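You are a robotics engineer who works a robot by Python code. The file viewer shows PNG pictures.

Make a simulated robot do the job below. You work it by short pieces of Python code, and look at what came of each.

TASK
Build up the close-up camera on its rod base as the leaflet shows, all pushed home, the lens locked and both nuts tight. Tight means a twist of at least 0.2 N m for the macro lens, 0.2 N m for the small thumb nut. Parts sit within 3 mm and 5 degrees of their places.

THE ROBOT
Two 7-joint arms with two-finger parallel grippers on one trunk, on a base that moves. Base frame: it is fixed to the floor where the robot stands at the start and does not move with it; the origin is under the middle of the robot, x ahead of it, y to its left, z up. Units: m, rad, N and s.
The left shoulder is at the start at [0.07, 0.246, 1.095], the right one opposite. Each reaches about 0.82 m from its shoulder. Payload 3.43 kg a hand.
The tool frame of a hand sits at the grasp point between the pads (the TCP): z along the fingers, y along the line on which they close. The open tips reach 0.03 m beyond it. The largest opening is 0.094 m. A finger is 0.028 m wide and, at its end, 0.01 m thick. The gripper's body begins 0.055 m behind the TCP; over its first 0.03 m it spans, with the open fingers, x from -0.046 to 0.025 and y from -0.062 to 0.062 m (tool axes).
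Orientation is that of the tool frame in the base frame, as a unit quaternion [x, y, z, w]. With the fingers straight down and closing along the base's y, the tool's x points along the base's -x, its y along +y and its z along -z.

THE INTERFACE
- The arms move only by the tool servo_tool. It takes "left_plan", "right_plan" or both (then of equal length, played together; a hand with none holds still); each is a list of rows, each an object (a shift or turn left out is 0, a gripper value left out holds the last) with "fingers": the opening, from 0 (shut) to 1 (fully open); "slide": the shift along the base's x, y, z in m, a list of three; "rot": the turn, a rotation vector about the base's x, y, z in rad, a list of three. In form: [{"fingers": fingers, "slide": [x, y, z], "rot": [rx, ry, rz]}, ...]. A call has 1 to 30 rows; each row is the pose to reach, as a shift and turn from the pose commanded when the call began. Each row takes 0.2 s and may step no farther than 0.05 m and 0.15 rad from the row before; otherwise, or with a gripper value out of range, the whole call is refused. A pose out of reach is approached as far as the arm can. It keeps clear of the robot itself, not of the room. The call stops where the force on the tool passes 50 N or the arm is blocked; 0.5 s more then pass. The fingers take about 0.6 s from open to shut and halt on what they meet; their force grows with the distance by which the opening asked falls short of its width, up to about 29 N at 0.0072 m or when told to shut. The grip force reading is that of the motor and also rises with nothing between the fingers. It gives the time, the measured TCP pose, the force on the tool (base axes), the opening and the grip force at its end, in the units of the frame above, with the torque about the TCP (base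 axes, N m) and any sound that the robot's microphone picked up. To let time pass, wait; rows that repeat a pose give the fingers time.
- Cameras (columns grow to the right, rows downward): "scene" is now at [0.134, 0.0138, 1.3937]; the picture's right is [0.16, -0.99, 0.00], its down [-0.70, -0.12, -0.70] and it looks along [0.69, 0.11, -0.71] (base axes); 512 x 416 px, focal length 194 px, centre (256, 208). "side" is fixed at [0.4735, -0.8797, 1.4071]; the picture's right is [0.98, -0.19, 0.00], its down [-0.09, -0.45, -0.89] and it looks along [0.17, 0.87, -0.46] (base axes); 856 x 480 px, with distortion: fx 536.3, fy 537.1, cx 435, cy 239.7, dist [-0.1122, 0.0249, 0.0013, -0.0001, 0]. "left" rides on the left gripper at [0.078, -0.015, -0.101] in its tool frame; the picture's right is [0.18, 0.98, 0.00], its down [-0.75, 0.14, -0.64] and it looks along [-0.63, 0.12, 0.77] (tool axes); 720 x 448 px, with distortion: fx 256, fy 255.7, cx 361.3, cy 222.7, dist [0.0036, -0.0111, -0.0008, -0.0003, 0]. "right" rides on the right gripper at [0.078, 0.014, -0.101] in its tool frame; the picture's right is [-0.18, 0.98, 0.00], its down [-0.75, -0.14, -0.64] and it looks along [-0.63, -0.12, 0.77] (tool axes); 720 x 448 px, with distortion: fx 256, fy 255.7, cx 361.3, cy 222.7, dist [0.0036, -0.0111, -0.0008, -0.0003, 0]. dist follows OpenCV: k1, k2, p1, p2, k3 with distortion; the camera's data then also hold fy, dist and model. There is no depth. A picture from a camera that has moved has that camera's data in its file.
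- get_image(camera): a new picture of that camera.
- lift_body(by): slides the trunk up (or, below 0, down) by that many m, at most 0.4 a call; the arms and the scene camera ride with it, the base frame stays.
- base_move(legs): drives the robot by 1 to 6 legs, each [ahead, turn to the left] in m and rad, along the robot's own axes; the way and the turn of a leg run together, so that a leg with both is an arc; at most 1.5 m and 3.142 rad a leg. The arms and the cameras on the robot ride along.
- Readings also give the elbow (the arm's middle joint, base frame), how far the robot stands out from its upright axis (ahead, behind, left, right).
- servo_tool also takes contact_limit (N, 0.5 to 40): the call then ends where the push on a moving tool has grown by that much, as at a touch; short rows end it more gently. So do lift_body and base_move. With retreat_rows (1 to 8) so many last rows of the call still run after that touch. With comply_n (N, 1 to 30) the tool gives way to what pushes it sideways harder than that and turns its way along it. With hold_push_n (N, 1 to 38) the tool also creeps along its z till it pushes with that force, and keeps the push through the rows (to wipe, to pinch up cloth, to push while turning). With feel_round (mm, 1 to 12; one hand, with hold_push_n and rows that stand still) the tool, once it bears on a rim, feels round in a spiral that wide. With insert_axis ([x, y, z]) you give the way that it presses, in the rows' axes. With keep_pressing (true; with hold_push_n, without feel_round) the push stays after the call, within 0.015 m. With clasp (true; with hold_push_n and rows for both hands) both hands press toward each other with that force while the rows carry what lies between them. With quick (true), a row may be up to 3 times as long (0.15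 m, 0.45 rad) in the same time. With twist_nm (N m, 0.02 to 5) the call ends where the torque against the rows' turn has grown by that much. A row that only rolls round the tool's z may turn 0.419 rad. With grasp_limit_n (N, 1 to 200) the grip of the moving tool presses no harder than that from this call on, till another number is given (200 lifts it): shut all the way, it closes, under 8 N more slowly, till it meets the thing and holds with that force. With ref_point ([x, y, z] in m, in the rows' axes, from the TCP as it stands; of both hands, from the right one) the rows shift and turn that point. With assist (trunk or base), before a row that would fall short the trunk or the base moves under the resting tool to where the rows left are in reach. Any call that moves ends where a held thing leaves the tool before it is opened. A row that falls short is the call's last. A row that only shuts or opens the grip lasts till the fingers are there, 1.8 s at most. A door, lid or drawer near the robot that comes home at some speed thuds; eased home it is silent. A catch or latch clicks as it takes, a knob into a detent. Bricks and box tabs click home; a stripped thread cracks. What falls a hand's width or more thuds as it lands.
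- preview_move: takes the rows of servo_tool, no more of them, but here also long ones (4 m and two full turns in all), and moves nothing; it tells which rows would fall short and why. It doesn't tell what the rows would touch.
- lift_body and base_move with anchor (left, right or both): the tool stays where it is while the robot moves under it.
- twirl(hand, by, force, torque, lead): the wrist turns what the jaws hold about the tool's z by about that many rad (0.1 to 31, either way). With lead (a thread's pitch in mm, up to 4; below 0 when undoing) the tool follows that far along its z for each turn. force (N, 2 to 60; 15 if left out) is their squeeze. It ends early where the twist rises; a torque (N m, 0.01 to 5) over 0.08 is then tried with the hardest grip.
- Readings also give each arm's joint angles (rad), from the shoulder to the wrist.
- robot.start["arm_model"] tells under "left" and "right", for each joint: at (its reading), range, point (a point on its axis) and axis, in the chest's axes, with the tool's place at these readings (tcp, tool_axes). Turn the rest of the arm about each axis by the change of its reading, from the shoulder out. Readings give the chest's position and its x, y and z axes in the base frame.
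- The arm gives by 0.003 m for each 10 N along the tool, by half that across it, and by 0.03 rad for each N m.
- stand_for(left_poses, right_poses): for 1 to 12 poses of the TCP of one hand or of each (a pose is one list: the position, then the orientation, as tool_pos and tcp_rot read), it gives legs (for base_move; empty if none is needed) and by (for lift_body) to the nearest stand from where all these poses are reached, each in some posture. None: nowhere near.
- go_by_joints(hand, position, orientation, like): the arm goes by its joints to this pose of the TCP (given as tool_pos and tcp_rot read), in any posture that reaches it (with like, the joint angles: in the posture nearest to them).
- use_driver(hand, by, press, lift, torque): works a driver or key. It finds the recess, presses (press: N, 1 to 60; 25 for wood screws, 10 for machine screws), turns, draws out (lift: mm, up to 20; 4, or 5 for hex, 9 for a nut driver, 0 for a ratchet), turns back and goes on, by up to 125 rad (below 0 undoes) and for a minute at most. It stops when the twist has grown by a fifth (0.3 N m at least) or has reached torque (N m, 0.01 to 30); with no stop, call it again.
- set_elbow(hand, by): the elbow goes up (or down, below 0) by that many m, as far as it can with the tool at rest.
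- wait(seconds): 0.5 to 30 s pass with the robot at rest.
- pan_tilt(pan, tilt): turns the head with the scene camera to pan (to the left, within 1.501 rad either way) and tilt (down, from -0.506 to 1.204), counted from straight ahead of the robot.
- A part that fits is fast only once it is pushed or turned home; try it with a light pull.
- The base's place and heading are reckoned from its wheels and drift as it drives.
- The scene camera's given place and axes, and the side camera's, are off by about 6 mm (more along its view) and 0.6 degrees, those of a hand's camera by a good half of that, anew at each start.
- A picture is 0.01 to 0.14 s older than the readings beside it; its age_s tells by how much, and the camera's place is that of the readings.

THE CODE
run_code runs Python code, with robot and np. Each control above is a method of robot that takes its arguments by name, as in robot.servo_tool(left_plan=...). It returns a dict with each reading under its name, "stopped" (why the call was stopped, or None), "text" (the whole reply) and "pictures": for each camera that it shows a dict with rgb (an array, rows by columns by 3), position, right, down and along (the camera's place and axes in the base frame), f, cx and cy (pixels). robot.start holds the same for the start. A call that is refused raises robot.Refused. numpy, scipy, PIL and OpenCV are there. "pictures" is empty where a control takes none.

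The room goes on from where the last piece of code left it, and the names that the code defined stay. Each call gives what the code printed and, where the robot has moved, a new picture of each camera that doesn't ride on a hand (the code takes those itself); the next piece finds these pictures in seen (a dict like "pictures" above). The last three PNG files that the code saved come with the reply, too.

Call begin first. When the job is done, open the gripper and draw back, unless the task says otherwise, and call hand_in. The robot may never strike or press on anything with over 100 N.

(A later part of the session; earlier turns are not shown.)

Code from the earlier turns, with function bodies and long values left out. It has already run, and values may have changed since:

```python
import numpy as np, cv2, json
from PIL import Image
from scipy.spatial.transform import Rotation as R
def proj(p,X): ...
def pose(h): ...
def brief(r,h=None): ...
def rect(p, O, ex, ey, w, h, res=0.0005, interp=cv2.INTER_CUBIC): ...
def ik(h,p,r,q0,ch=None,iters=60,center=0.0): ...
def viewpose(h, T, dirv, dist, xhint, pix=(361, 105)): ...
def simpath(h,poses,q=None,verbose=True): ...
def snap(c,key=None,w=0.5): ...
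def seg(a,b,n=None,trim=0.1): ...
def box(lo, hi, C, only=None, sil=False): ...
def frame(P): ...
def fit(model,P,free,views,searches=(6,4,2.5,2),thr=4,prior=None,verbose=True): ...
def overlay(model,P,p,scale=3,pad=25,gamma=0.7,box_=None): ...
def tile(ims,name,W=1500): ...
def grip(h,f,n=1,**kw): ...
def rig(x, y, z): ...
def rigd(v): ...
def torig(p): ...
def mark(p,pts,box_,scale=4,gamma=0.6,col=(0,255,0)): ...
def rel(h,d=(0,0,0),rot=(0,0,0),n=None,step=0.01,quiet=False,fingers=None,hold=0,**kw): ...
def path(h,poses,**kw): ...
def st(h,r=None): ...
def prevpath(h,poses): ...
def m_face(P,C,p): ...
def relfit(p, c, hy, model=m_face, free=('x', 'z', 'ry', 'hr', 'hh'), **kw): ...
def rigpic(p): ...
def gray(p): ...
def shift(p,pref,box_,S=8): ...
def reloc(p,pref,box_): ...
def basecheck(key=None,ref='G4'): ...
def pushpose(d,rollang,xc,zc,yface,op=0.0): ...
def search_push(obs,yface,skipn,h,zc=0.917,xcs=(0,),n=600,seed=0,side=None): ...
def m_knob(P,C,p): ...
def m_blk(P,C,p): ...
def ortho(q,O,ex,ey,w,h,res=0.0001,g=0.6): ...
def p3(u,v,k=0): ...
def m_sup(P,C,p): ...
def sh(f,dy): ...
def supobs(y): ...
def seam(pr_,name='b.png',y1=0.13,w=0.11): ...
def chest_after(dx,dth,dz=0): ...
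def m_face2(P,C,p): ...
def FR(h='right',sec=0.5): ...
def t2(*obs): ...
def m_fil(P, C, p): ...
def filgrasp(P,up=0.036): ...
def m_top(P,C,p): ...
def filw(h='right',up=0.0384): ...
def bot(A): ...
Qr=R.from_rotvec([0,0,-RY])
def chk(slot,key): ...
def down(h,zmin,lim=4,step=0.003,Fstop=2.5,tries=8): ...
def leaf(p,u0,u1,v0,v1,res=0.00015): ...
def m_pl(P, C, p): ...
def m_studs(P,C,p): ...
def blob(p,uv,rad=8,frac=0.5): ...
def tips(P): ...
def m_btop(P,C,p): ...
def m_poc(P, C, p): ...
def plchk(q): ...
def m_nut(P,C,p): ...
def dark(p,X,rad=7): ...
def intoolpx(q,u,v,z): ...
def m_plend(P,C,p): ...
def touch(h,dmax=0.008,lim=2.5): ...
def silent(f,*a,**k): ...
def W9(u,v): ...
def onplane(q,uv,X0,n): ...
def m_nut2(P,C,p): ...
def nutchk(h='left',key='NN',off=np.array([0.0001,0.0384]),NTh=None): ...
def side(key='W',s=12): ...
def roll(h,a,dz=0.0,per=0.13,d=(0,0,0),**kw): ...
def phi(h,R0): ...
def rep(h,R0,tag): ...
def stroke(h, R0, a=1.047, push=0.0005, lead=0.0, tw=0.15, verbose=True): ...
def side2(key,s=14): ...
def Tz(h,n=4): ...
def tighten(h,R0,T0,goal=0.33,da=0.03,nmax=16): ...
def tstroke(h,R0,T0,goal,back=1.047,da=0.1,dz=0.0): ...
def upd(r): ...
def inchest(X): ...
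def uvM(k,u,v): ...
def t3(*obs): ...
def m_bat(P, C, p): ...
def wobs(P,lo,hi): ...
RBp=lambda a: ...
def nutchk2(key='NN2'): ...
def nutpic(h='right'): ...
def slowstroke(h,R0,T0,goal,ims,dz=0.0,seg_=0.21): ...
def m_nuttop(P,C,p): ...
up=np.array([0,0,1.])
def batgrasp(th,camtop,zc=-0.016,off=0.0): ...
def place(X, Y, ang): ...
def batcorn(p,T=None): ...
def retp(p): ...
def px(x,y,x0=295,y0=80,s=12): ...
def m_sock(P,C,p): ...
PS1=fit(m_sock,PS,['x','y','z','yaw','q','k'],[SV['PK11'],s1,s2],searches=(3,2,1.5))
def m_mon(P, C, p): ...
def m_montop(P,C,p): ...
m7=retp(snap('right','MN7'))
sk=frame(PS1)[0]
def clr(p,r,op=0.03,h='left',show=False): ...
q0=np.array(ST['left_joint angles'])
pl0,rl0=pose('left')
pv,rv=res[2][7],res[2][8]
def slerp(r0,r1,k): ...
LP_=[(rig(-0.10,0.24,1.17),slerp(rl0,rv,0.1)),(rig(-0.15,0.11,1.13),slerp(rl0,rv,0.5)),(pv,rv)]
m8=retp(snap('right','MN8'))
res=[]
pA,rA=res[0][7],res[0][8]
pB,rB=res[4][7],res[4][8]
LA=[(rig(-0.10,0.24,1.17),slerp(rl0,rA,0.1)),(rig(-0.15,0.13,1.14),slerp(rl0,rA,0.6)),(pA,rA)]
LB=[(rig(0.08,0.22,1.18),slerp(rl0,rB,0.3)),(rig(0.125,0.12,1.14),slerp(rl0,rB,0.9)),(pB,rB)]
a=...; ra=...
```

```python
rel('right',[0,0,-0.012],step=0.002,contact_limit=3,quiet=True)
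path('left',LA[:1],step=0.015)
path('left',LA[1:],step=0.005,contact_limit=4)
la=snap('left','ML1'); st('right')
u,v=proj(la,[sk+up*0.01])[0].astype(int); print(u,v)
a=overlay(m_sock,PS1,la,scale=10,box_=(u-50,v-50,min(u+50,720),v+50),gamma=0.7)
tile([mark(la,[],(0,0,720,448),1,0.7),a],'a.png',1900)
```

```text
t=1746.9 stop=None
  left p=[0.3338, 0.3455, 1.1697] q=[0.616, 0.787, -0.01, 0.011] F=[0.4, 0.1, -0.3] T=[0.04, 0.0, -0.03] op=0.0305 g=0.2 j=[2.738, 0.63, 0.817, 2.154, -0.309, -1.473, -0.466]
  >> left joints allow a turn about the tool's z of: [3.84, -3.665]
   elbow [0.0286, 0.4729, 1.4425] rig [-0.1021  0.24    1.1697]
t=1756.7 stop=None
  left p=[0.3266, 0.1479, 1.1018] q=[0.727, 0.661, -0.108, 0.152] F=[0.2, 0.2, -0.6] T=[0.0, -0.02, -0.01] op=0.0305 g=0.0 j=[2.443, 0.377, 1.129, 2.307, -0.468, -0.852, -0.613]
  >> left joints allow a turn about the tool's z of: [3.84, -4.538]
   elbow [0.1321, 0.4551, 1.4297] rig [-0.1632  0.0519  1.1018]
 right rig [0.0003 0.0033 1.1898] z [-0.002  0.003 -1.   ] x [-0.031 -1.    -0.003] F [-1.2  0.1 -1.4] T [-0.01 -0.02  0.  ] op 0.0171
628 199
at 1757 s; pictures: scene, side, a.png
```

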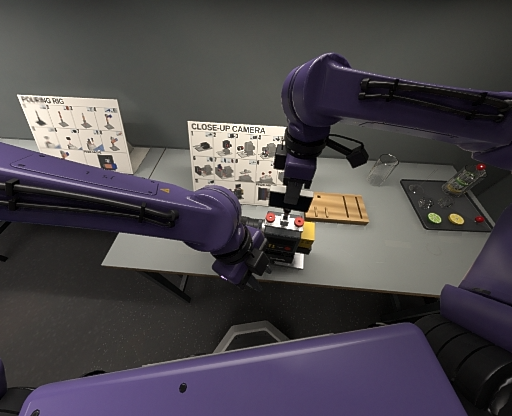

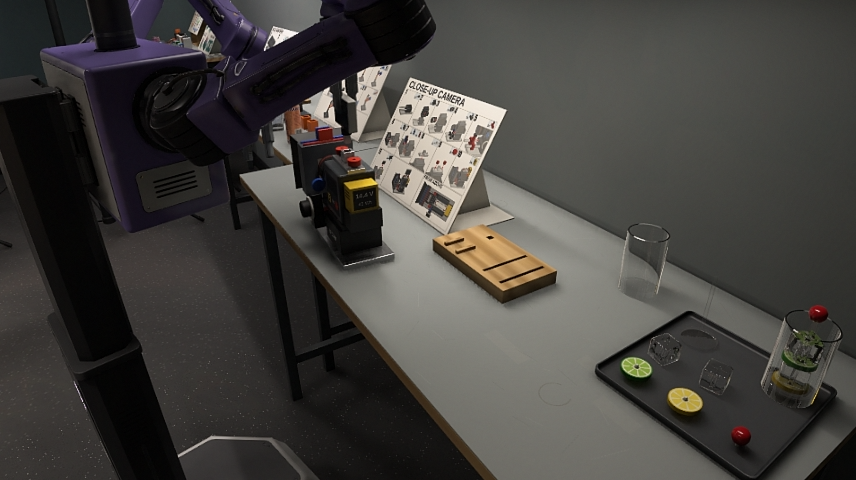

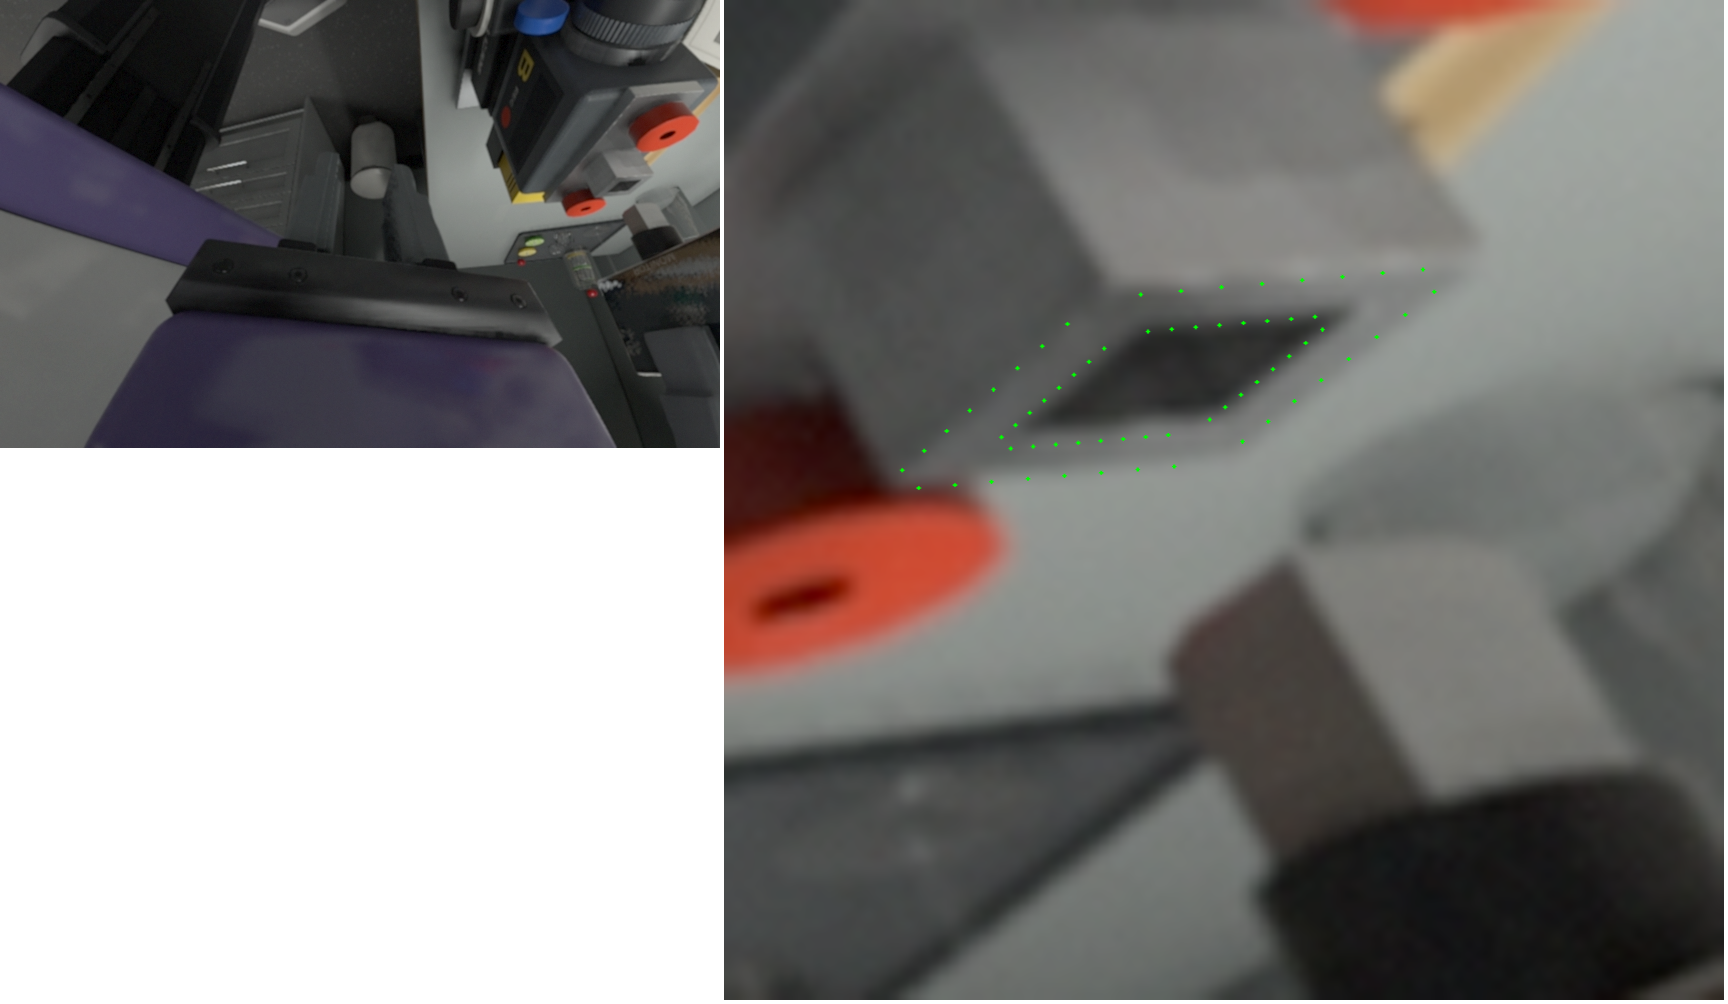

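```python
def sideview(p,PSx,w=0.05,zlo=-0.012,zhi=0.045,res=0.00006):
    c=frame(PSx)[0]; d=c-np.array(p['position']); d[2]=0; d/=np.linalg.norm(d); e=np.cross(d,up)
    im=rect(p,c-e*w/2+up*zhi,e,-up,w,zhi-zlo,res=res); im=((im/255.)**0.7*255).astype(np.uint8)
    return im,e
def m_stem(P,C,p):
    a=P['a']; return box([-a,-a,0],[a,a,P['h']],C)
Q=dict(PS1); c_=sk+rigd([0.0015,0.001,0]); Q.update(x=c_[0],y=c_[1])
PSa=fit(m_sock,Q,['x','y','z'],[la],searches=(2,1.5),thr=2,prior={'x':0.002,'y':0.002,'z':0.002}); print(torig(frame(PSa)[0]))
im,e=sideview(la,PSa); print(Qr.apply(e))
c_=frame(PSa)[0]+up*0.018; ST_=dict(x=c_[0],y=c_[1],z=c_[2],yaw=0.248,rx=0,ry=0,a=0.006,h=0.016)
tile([im,overlay(m_stem,ST_,la,scale=10,box_=(590,160,690,260),gamma=0.7)],'a.png',1900)
```

```text
n [64] mad 0.17 x=0.4970(0.8) y=0.1458(0.5) z=1.0759(0.4)
[0.0001 0.0031 1.0759]
[-0.7423 -0.6701  0.    ]
at 1757 s; pictures: a.png
```

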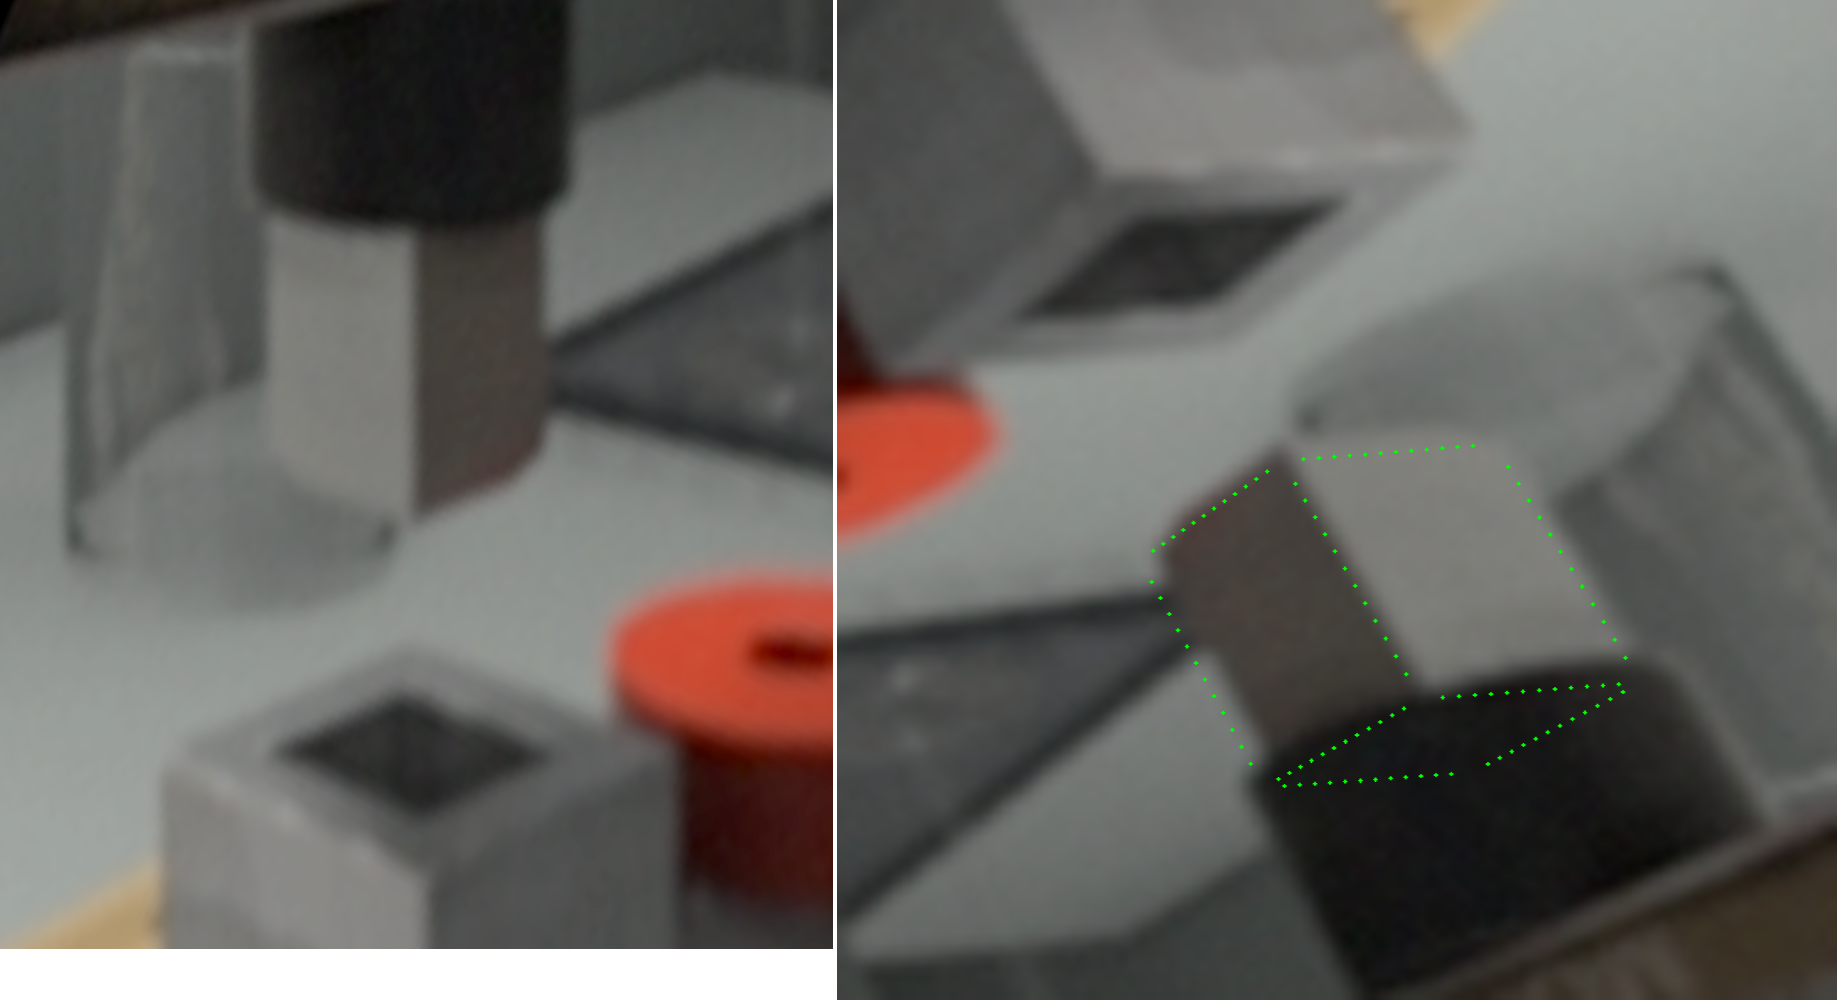

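```python
rel('right',[0,0,-0.011],step=0.001,contact_limit=3,quiet=True)
la=snap('left','ML2'); m9=retp(snap('right','MN9',w=0))
def m_sockn(P,C,p):
    a=P['q']; one=lambda n:(np.ones(n,bool),)
    return [seg([-a,-a,0],[-a,a,0],n=14,trim=0.08)+one(14),seg([-a,-a,0],[-a+0.004,-a,0],n=4,trim=0.15)+one(4),seg([-a,a,0],[-a+0.003,a,0],n=4,trim=0.15)+one(4)]
for p in (m8,m9):
    Q=dict(PS1); c_=sk+rigd([0.001,0,0]); Q.update(x=c_[0],y=c_[1])
    Q=fit(m_sockn,Q,['x','y'],[p],searches=(2.5,2,1.5)); print('socket in tool',p['tq'].inv().apply(frame(Q)[0]-p['tp']))
PSa=fit(m_sock,PSa,['x','y','z'],[la],searches=(2,1.5),thr=2,prior={'x':0.002,'y':0.002,'z':0.002})
im,e=sideview(la,PSa,zhi=0.035)
tile([im,overlay(m_sockn,Q,m9,scale=12,box_=(345,95,415,165),gamma=0.7)],'a.png',1900)
```

```text
n [22] mad 0.22 x=0.4981(0.2) y=0.1452(0.2)
socket in tool [-0.0009 -0.0001  0.1259]
n [22] mad 0.01 x=0.4975(0.1) y=0.1456(0.2)
socket in tool [-0.0013  0.0011  0.1032]
n [64] mad 0.23 x=0.4989(1.9) y=0.1446(1.2) z=1.0750(1.0)
at 1760 s; pictures: scene, side, a.png
```

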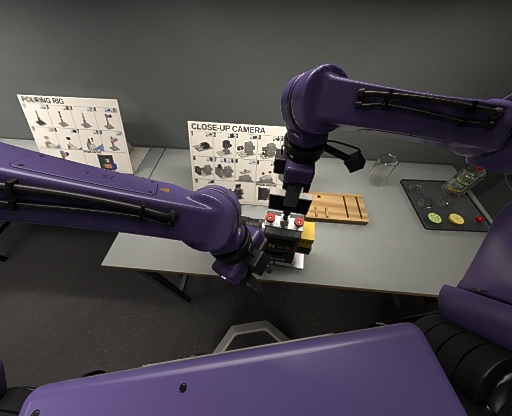

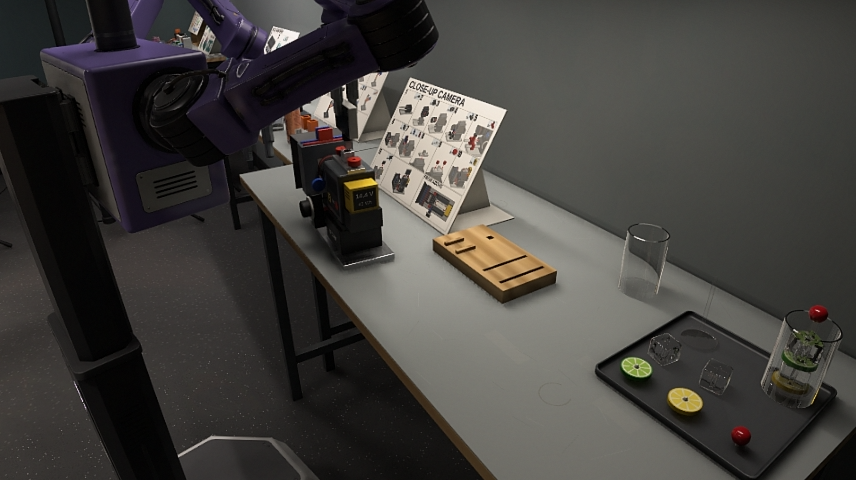

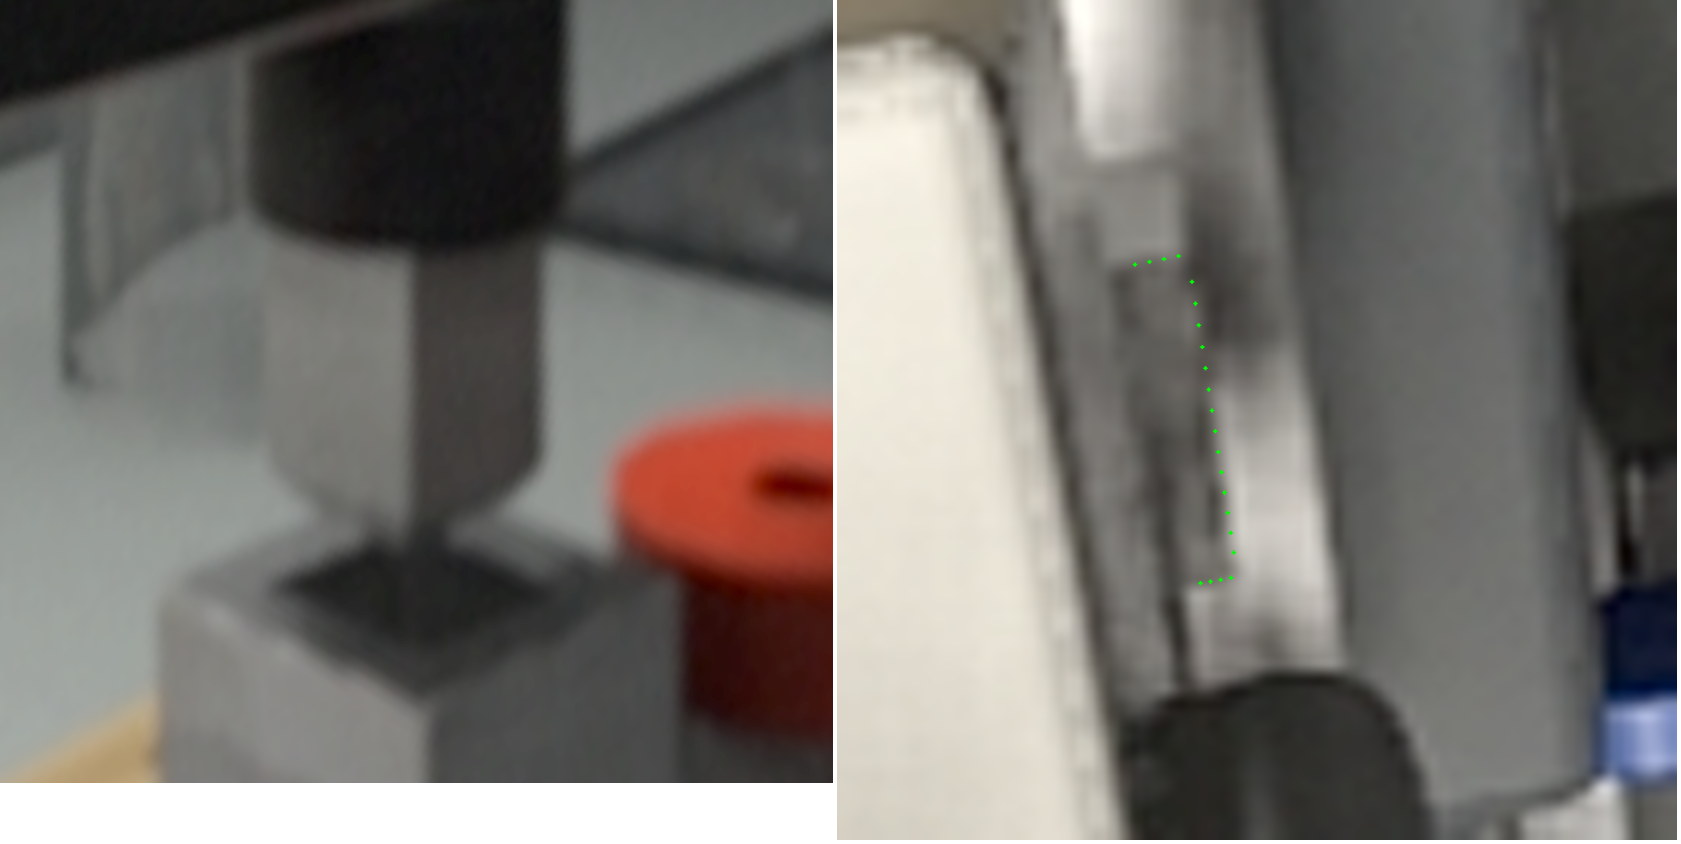

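```python
rel('right',e*0.0008-up*0.002,n=4,quiet=True)
la=snap('left','ML3'); a,_=sideview(la,PSa,zhi=0.035)
F0,T0=FR('right',1); print(F0,T0)
r=rel('right',[0,0,-0.008],step=0.0005,contact_limit=3)
F,T=FR('right',1); print((F-F0).round(1),(T-T0).round(2)); st('right')
la=snap('left','ML4'); b,_=sideview(la,PSa,zhi=0.035)
tile([a,b],'a.png',1900)
```

```text
[ 0.2195  0.7693 -1.6   ] [ 0.0192 -0.0055  0.    ]
t=1766.5 stop=None
  right p=[0.4964, 0.1449, 1.1692] q=[0.789, -0.614, 0.0, -0.001] F=[-0.7, 1.4, -1.0] T=[0.06, 0.08, 0.02] op=0.0171 g=29.0 j=[2.138, 0.822, 1.398, 2.087, -0.482, -1.951, 0.642]
  >> right joints allow a turn about the tool's z of: [3.142, -4.363]
   rig [-0.0007  0.0024  1.1692] Frig [-0.3  1.5 -1. ]
[-2.2  0.1  1. ] [0.06 0.13 0.03]
 right rig [-0.0007  0.0025  1.1692] z [ 0. -0. -1.] x [-0.033 -0.999  0.   ] F [-1.9  0.9 -0.6] T [0.08 0.12 0.03] op 0.0171
at 1768 s; pictures: scene, side, a.png
```

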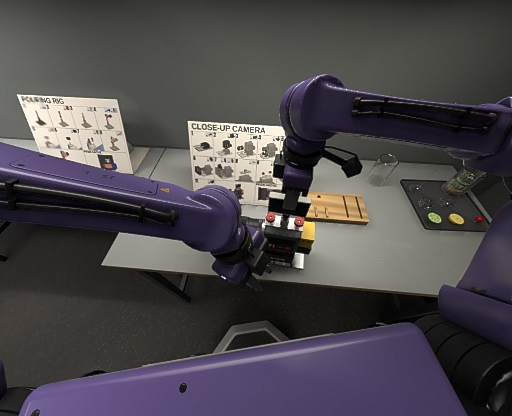

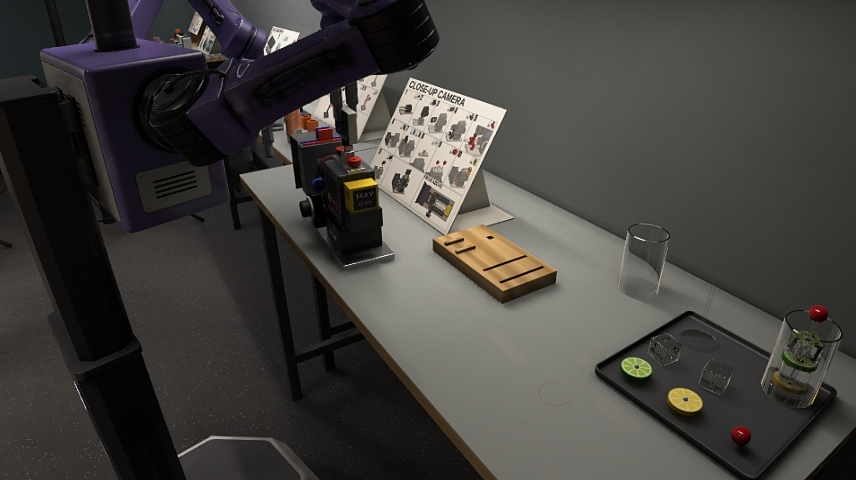

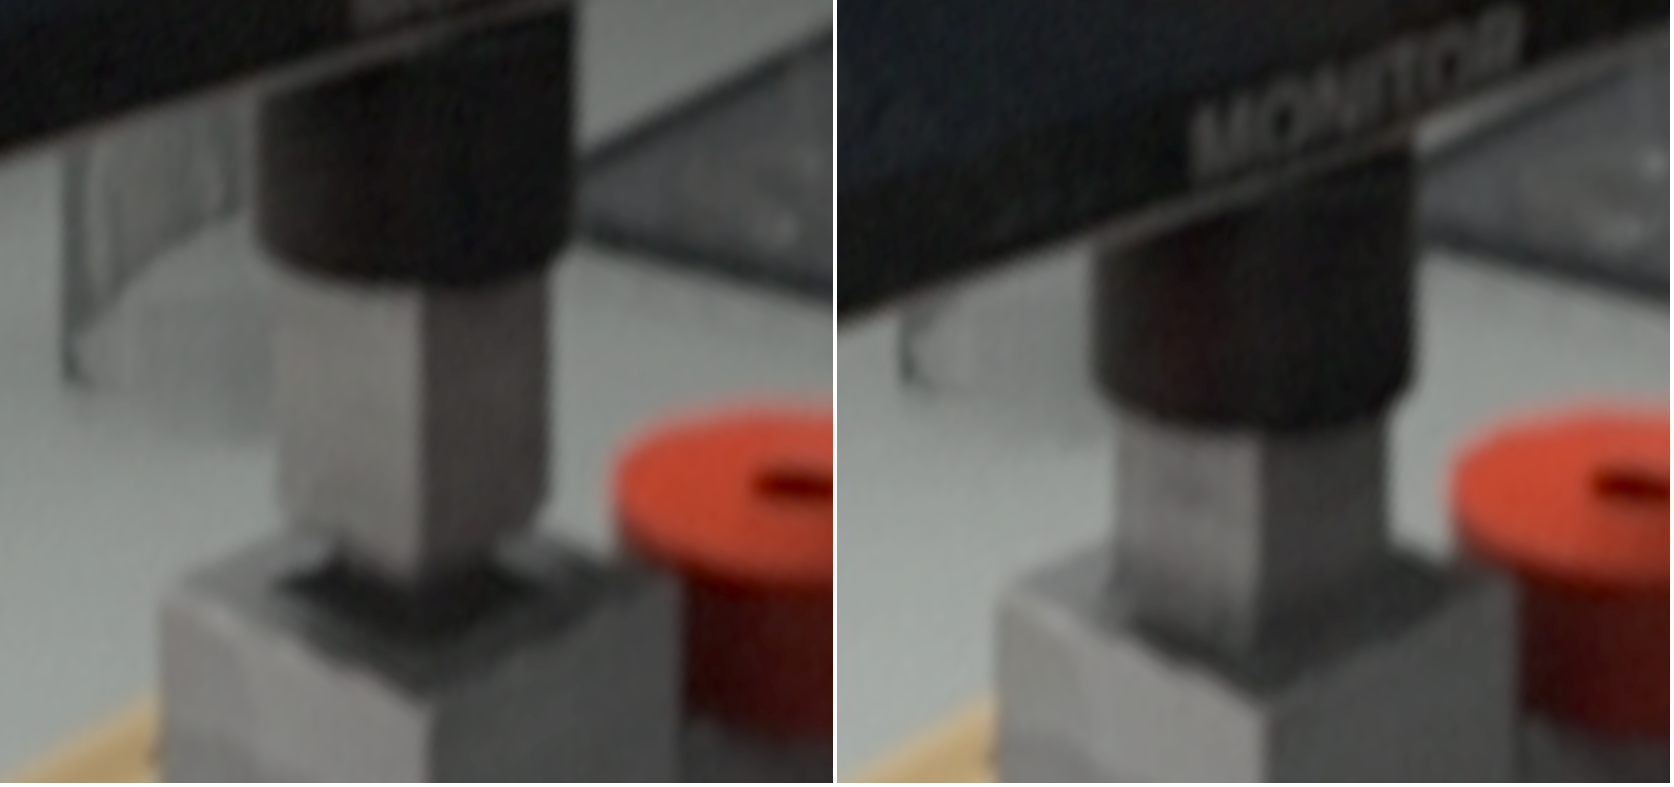

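```python
rel('right',rigd([-0.0005,0.0002,0]),n=2,quiet=True); print(FR('right'))
for k in range(16):
    r=rel('right',rigd([0,0,-0.002]),n=3,contact_limit=9,quiet=True)
    F,T=FR('right',0.6); print(torig(pose('right')[0]),F.round(1),T.round(2))
    if F[2]>14 or pose('right')[0][2]<1.15: break
    fx,fy=(F[0]-T[1]/0.1)/2,(F[1]+T[0]/0.1)/2
    if max(abs(fx),abs(fy))>1.5: rel('right',rigd([fx*0.0002,fy*0.0002,0]),n=1,quiet=True)
la=snap('left','ML5'); b,_=sideview(la,PSa,zhi=0.035)
m10=retp(snap('right','MN10',w=0))
tile([b,mark(m7,[],(270,50,450,290),2,0.7),mark(m10,[],(270,50,450,290),2,0.7)],'a.png',1900)
```

```text
(array([-0.6327,  2.8844, -0.4   ]), array([0.136 , 0.0756, 0.    ]))
[-0.0022  0.0015  1.1679] [-1.6  2.  -1.1] [0.19 0.09 0.  ]
[-0.0009  0.0025  1.1643] [ 0.1  1.7 -0.9] [ 0.16  0.08 -0.02]
[-0.0009  0.0023  1.1617] [-0.1  1.  -1.2] [0.   0.05 0.01]
[-0.0011  0.0028  1.1612] [ 0.1 -0.4 -1.3] [0.06 0.04 0.01]
[-0.0006  0.0032  1.1579] [-0.3 -0.6 -1.2] [ 0.07  0.02 -0.02]
[-0.0013  0.0034  1.1563] [-0.6  0.4 -1.1] [ 0.05  0.02 -0.05]
   NOTE heard : snap
[-0.0014  0.0035  1.1565] [ 0.9 -0.2  5.8] [ 0.04  0.15 -0.01]
[-0.0015  0.0036  1.1565] [ 1.8 -1.1 10. ] [0.02 0.15 0.01]
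[-0.0015  0.0035  1.1565] [ 2.2 -1.6 14.8] [0.   0.2  0.05]
at 1784 s; pictures: scene, side, a.png
```

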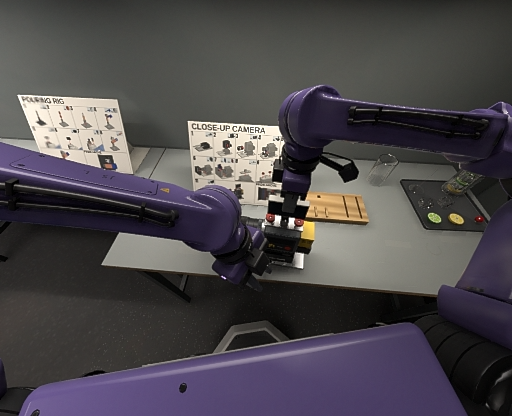

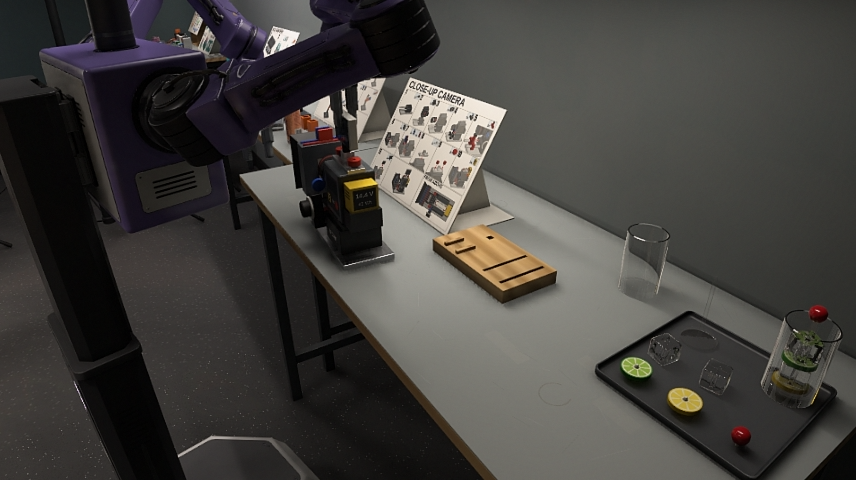

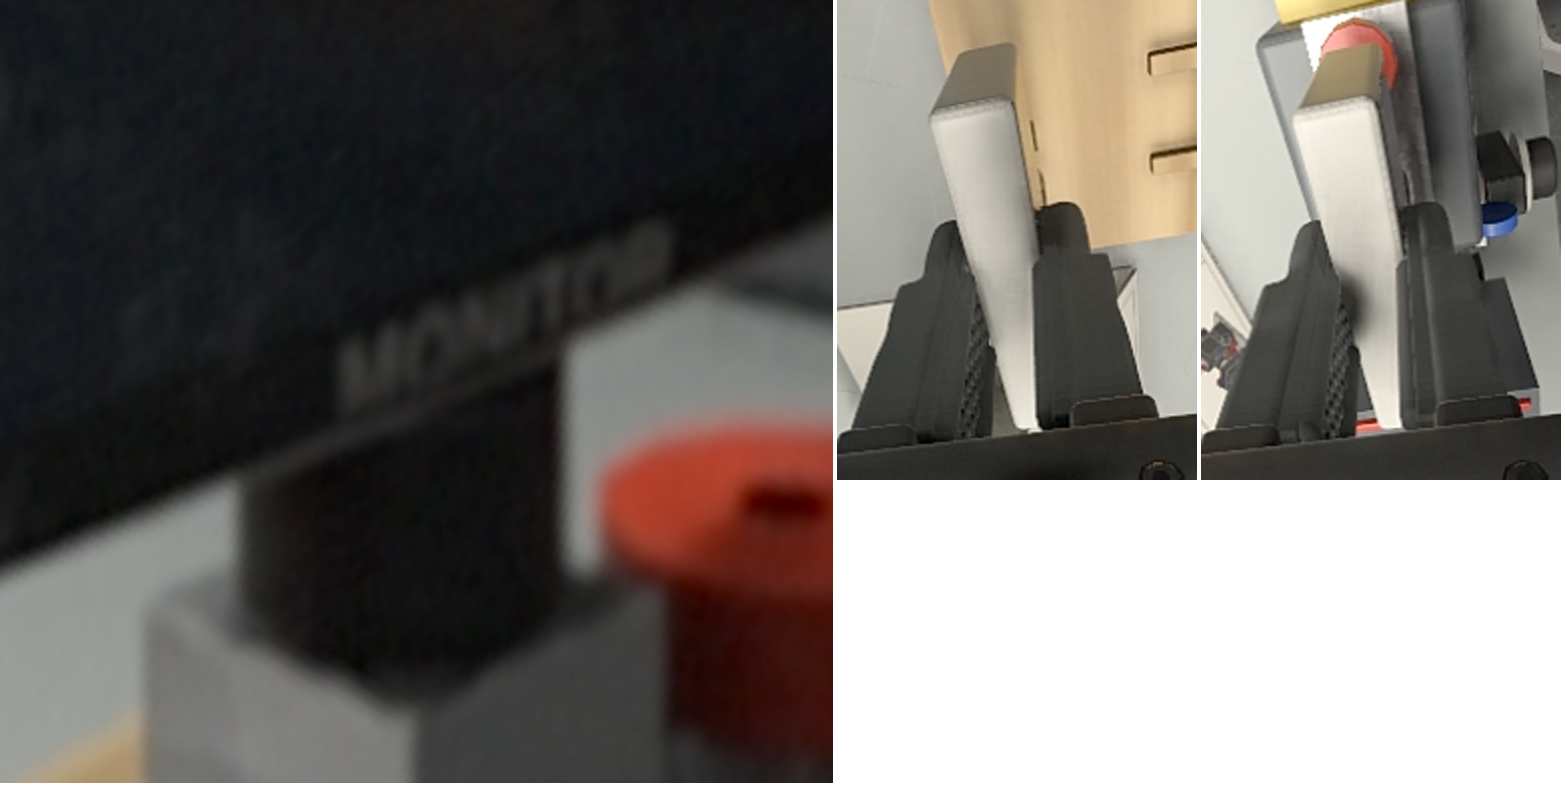

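```python
z0=pose('right')[0][2]
for k in range(12):
    rel('right',[0,0,0.002 if k<2 else 0.001],n=2,quiet=True)
    F,T=FR('right',0.6); print(torig(pose('right')[0]),F.round(1),T.round(2))
    if F[2]<-3.5 or pose('right')[0][2]>z0+0.002: break
for k in range(8):
    rel('right',[0,0,-0.002],n=2,quiet=True)
    F,T=FR('right',0.6); print(torig(pose('right')[0]),F.round(1),T.round(2))
    if F[2]>8: break
for k in range(6):
    rel('right',[0,0,0.001],n=2,quiet=True)
    F,T=FR('right',0.6); print(torig(pose('right')[0]),F.round(1),T.round(2))
    if F[2]<3: break
grip('right',0.022/0.094); r=grip('right',0.05/0.094); brief(r,'right')
r=rel('right',[0,0,0.055],step=0.004,contact_limit=4)
la=snap('left','ML6'); b,_=sideview(la,PSa,zhi=0.09,w=0.11,zlo=-0.035,res=0.00013)
m11=retp(snap('right','MN11',w=0))
tile([b,mark(m11,[],(250,0,490,290),4,0.7)],'a.png',1900)
```

```text
[-0.0015  0.0036  1.1565] [ 0.8 -0.6 10.3] [-0.03  0.14 -0.01]
[-0.0015  0.0036  1.1565] [0.4 0.2 5.6] [0.05 0.07 0.02]
[-0.0015  0.0035  1.1565] [1.7 0.  2.5] [ 0.08  0.05 -0.02]
[-0.0014  0.0035  1.1565] [ 0.8 -0.3 -0.2] [0.09 0.05 0.01]
[-0.0015  0.0036  1.1565] [ 2.1 -0.5 -2. ] [ 0.07  0.03 -0.01]
[-0.0014  0.0035  1.1565] [-1.7  0.1 -5.2] [0.09 0.06 0.02]
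[-0.0014  0.0035  1.1565] [-1.  -0.1 -0.3] [0.1  0.09 0.01]
[-0.0014  0.0035  1.1565] [ 0.1 -0.1  2.4] [0.05 0.06 0.  ]
[-0.0015  0.0036  1.1565] [ 1.8 -1.1 11.1] [ 0.02  0.16 -0.02]
[-0.0015  0.0036  1.1565] [ 1.6 -1.   7.7] [0.02 0.18 0.01]
[-0.0015  0.0036  1.1565] [ 0.1 -1.1  4.9] [0.   0.11 0.  ]
[-0.0015  0.0036  1.1565] [-0.4  0.1  2.4] [ 0.05  0.07 -0.06]
t=1799.5 stop=None
  right p=[0.4957, 0.145, 1.156] q=[0.789, -0.615, 0.0, -0.002] F=[-0.1, 0.4, 0.1] T=[-0.01, 0.02, 0.01] op=0.0505 g=0.0 j=[2.101, 0.827, 1.403, 2.105, -0.525, -1.934, 0.646]
  >> right joints allow a turn about the tool's z of: [3.142, -4.363]
t=1802.8 stop=None
  right p=[0.4946, 0.1452, 1.2108] q=[0.789, -0.615, 0.0, -0.002] F=[-0.2, 0.0, 0.7] T=[-0.01, -0.02, -0.03] op=0.0505 g=0.0 j=[2.238, 0.794, 1.4, 2.018, -0.346, -2.032, 0.653]
  >> right joints allow a turn about the tool's z of: [2.967, -4.363]
   rig [-0.0024  0.0032  1.2108] Frig [-0.2  0.1  0.7]
at 1803 s; pictures: scene, side, a.png
```

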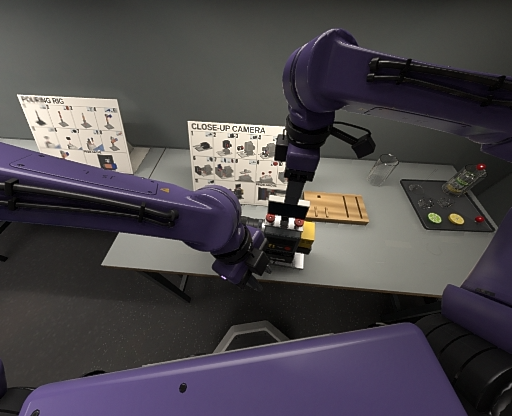

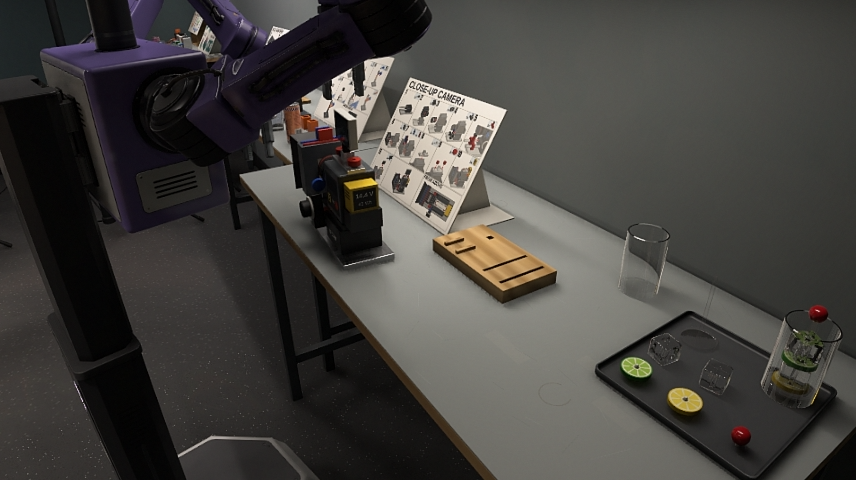

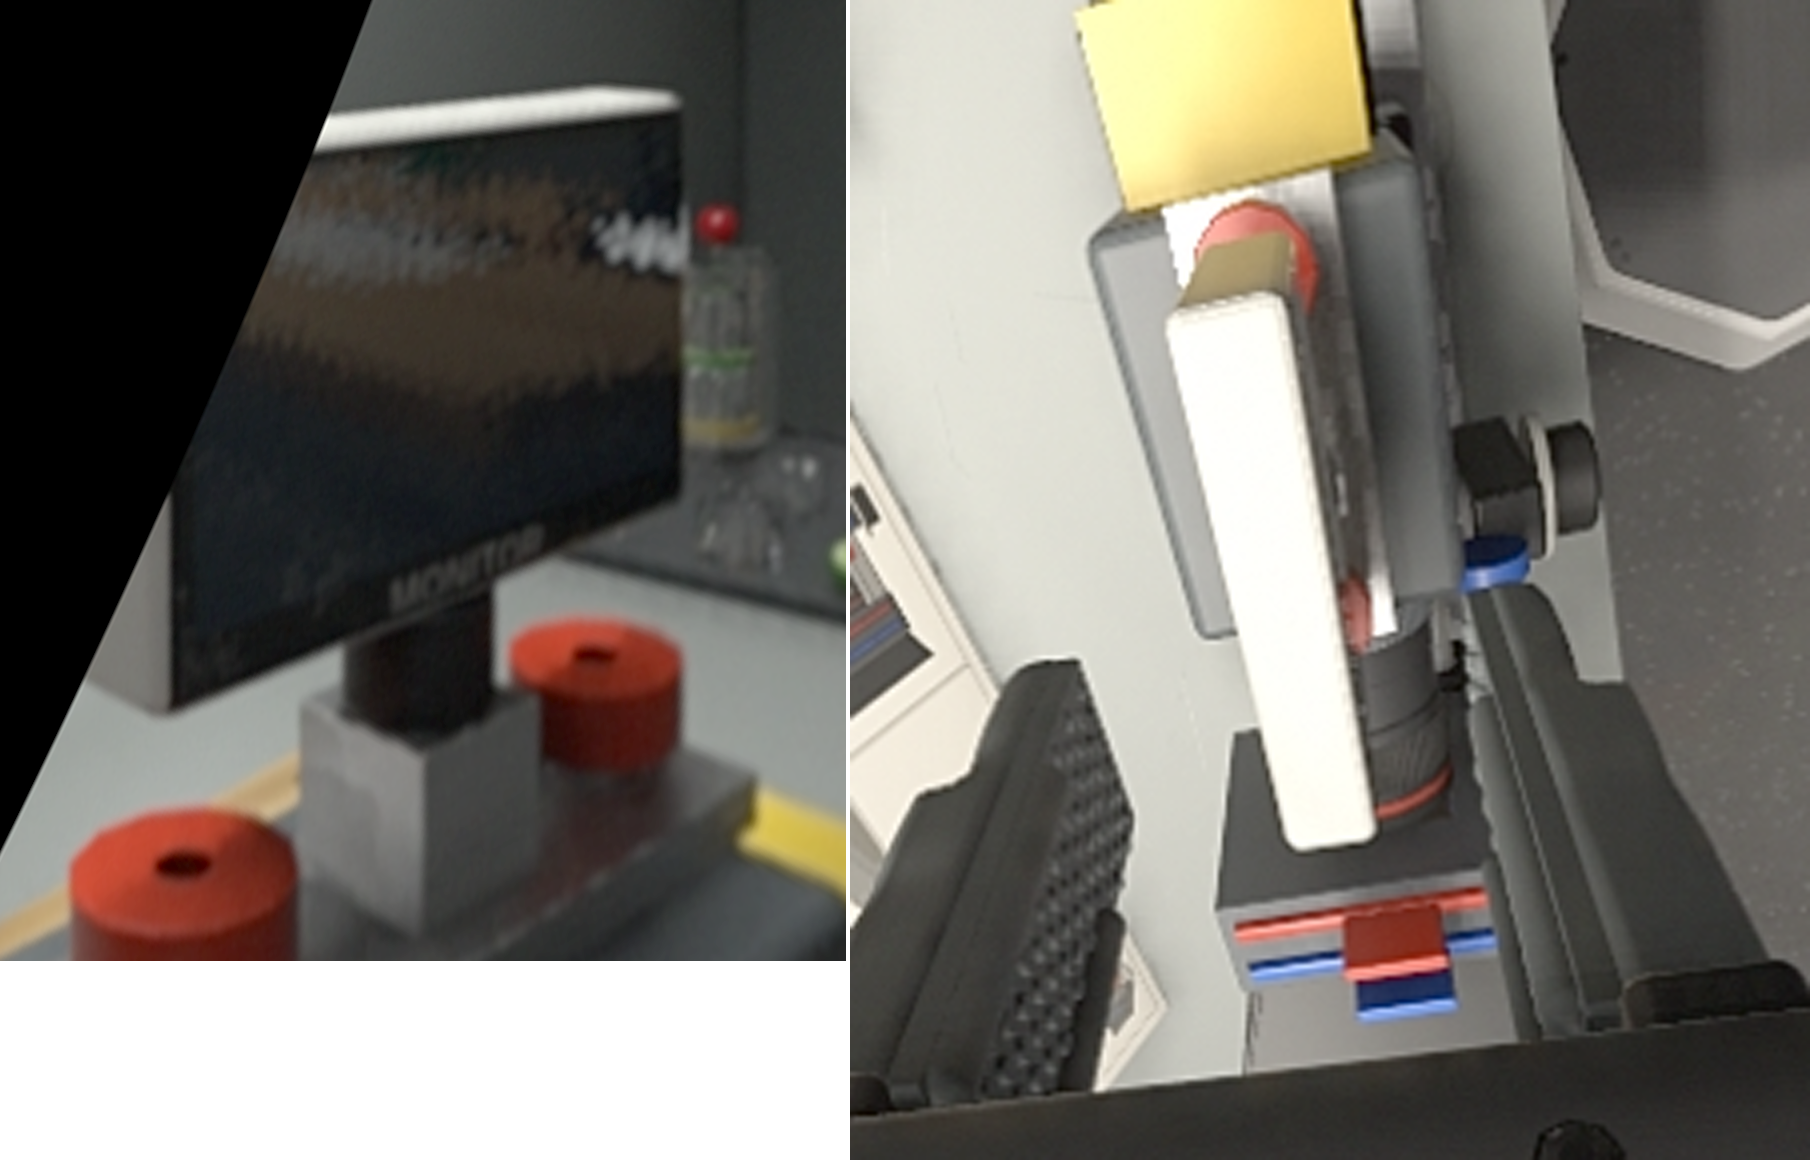

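```python
import linecache,re
out=[]
for i in range(60,150):
    s=''.join(linecache.getlines('code%d'%i))
    ls=[l.strip()[:190] for l in s.split('\n') if re.search(r"contact_limit|break|down\(|grip\(",l)]
    if ls: out.append('--%d: '%i+' ;; '.join(ls))
t='\n'.join(out); print(len(t)); print(t[:15000])
```

```text
4412
--63: r=move('right',gw,Rgw,contact_limit=4) ;; r=grip('right',0.0); brief(r,'right')
--65: r=rel('right',[0,0,-0.008],step=0.002,contact_limit=4) ;; r=grip('right',0.5) ;; r=grip('right',0.0); brief(r,'right')
--73: r=rel('right',rigd([0,-0.035,0]),step=0.002,contact_limit=4); upd(robot.wait(seconds=0.5)); st('right')
--74: r=rel('right',rigd([0,-0.04,0]),step=0.002,contact_limit=7); upd(robot.wait(seconds=0.5)); st('right')
--75: r=rel('right',rigd([0,-0.04,0]),step=0.002,contact_limit=7,quiet=True) ;; if not r['stopped']: r=rel('right',rigd([0,-0.033,0]),step=0.002,contact_limit=7)
--76: grip('right',0.031/0.094); st('right') ;; rel('right',rigd(dz),n=3,quiet=True,contact_limit=4); st('right') ;; grip('right',0.0); st('right')
--77: r=rel('right',rigd([0,-0.024,0]),step=0.001,contact_limit=6)
--78: grip('right',0.031/0.094); ;; rel('right',rigd([-0.006,0.001,0.004]),n=2,quiet=True,contact_limit=4)
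--80: r=move('right',rig(*pK),Rrig*rK,contact_limit=4); st('right') ;; grip('right',0.0,grasp_limit_n=20); st('right') ;; r=rel('right',rigd([0,-0.014,0]),step=0.001,contact_limit=6)
--81: grip('right',0.55,grasp_limit_n=200) ;; rel('right',rigd([-0.004,0,0.04]),n=4,quiet=True,contact_limit=4)
--85: r=move('right',cs+[0,0,0.9395],Rs,contact_limit=4); assert not r['stopped'] ;; grip('right',0.0); pg=snap('right','S4'); st('right')
--87: r=rel('right',rigd([0,-0.037,0]),step=0.0015,contact_limit=6); upd(robot.wait(seconds=0.5)); st('right')
--88: grip('right',0.023/0.094); rel('right',[0,0,0.03],n=6,quiet=True,contact_limit=4);
--91: r=rel('left',rigd([0.0005,-0.056,0]),step=0.002,contact_limit=5); st('left')
--92: r=rel('left',rigd([0,-0.036,0]),step=0.002,contact_limit=5,quiet=True); st('left') ;; if not r['stopped']: r=rel('left',rigd([0,-0.017,0]),step=0.001,contact_limit=7)
--93: rel('left',rigd([0,0.06,0]),step=0.004,quiet=True,contact_limit=5); rel('left',rigd([0,0.04,0.005]),step=0.01,quiet=True)
--95: r=move('right',gM,Rd(ym),contact_limit=4); assert not r['stopped'] ;; grip('right',0.083/0.094); p0=snap('right','K3') ;; grip('right',0.0,grasp_limit_n=7); st('right'); ;; r=grip('right',0.0,grasp_limit_n=200); brief(r,'right'); pg=snap('right','K4'); st('right')
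--103: r=rel('right',rigd([0,-0.02,0]),step=0.001,contact_limit=5)
--105: r=rel('right',rigd([0,-0.015,0]),step=0.001,contact_limit=5)
--106: if y<0.187: break ;; r=rel('right',rigd([0,-(y-0.185),0]),step=0.0015,contact_limit=6,quiet=True) ;; if abs(Fr[1])>4: break
--107: if y<0.184: break ;; r=rel('right',rigd([0,-(y-0.182),0]),step=0.001,contact_limit=9,quiet=True) ;; if abs(Fr[1])>4: break
--110: if F[1]>5: break
--111: grip('right',0.84); grip('right',0.95) ;; rel('right',[0,0,0.06],step=0.01,contact_limit=8,quiet=True)
--119: move('right',pg2,rg,step=0.006,quiet=True,contact_limit=6); st('right') ;; grip('right',0.15); grip('right',0.0); st('right') ;; rel('right',rg.apply([0,0,-0.03]),step=0.003,quiet=True,contact_limit=8); st('right')
--128: rel('right',[0,0,-0.015],step=0.001,contact_limit=3)
--129: rel('right',[0,0,-0.012],step=0.001,contact_limit=3)
--130: def down(h,zmin,lim=4,step=0.003,Fstop=2.5,tries=8): ;; if z<zmin+0.001: break ;; r=rel(h,[0,0,-d],step=step,contact_limit=lim,quiet=True) ;; if r['stopped'] and (F[2]>Fstop or z-pose(h)[0][2]<0.001): break ;; r=down('right',1.105)
--131: r=down('right',1.083,lim=4,step=0.001)
--132: grip('right',0.12); st('right')
--134: move('right',pg2,rg,step=0.006,quiet=True,contact_limit=6); st('right') ;; grip('right',0.15); grip('right',0.0); st('right') ;; rel('right',rg.apply([0,0,-0.035]),step=0.003,quiet=True,contact_limit=8); st('right')
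--137: rel('right',[0,0,-0.015],step=0.001,contact_limit=3)
--138: r=down('right',1.122) ;; r=down('right',1.083,lim=4,step=0.0013)
--139: grip('right',0.092); st('right') ;; rel('right',[0,0,0.05],step=0.004,quiet=True,contact_limit=5); st('right')
--145: move('right',pg+rg.apply([0,-0.0005,-0.0005]),rg,step=0.005,quiet=True,contact_limit=6); st('right') ;; grip('right',0.30); grip('right',0.0); st('right') ;; rel('right',[0,0,0.04],step=0.005,quiet=True,contact_limit=8); st('right')
--146: move('right',rig(-0.032,0.002,1.116),RM,step=0.006,quiet=True,contact_limit=5); q2=snap('right','V2'); st('right')
--148: rel('right',rigd([0.0327,0.0012,0]),rot=(0,0,-0.004),step=0.006,quiet=True,contact_limit=4) ;; rel('right',[0,0,-0.005],step=0.002,quiet=True,contact_limit=3); st('right')
at 1803 s; pictures: none, as the robot has not moved
```

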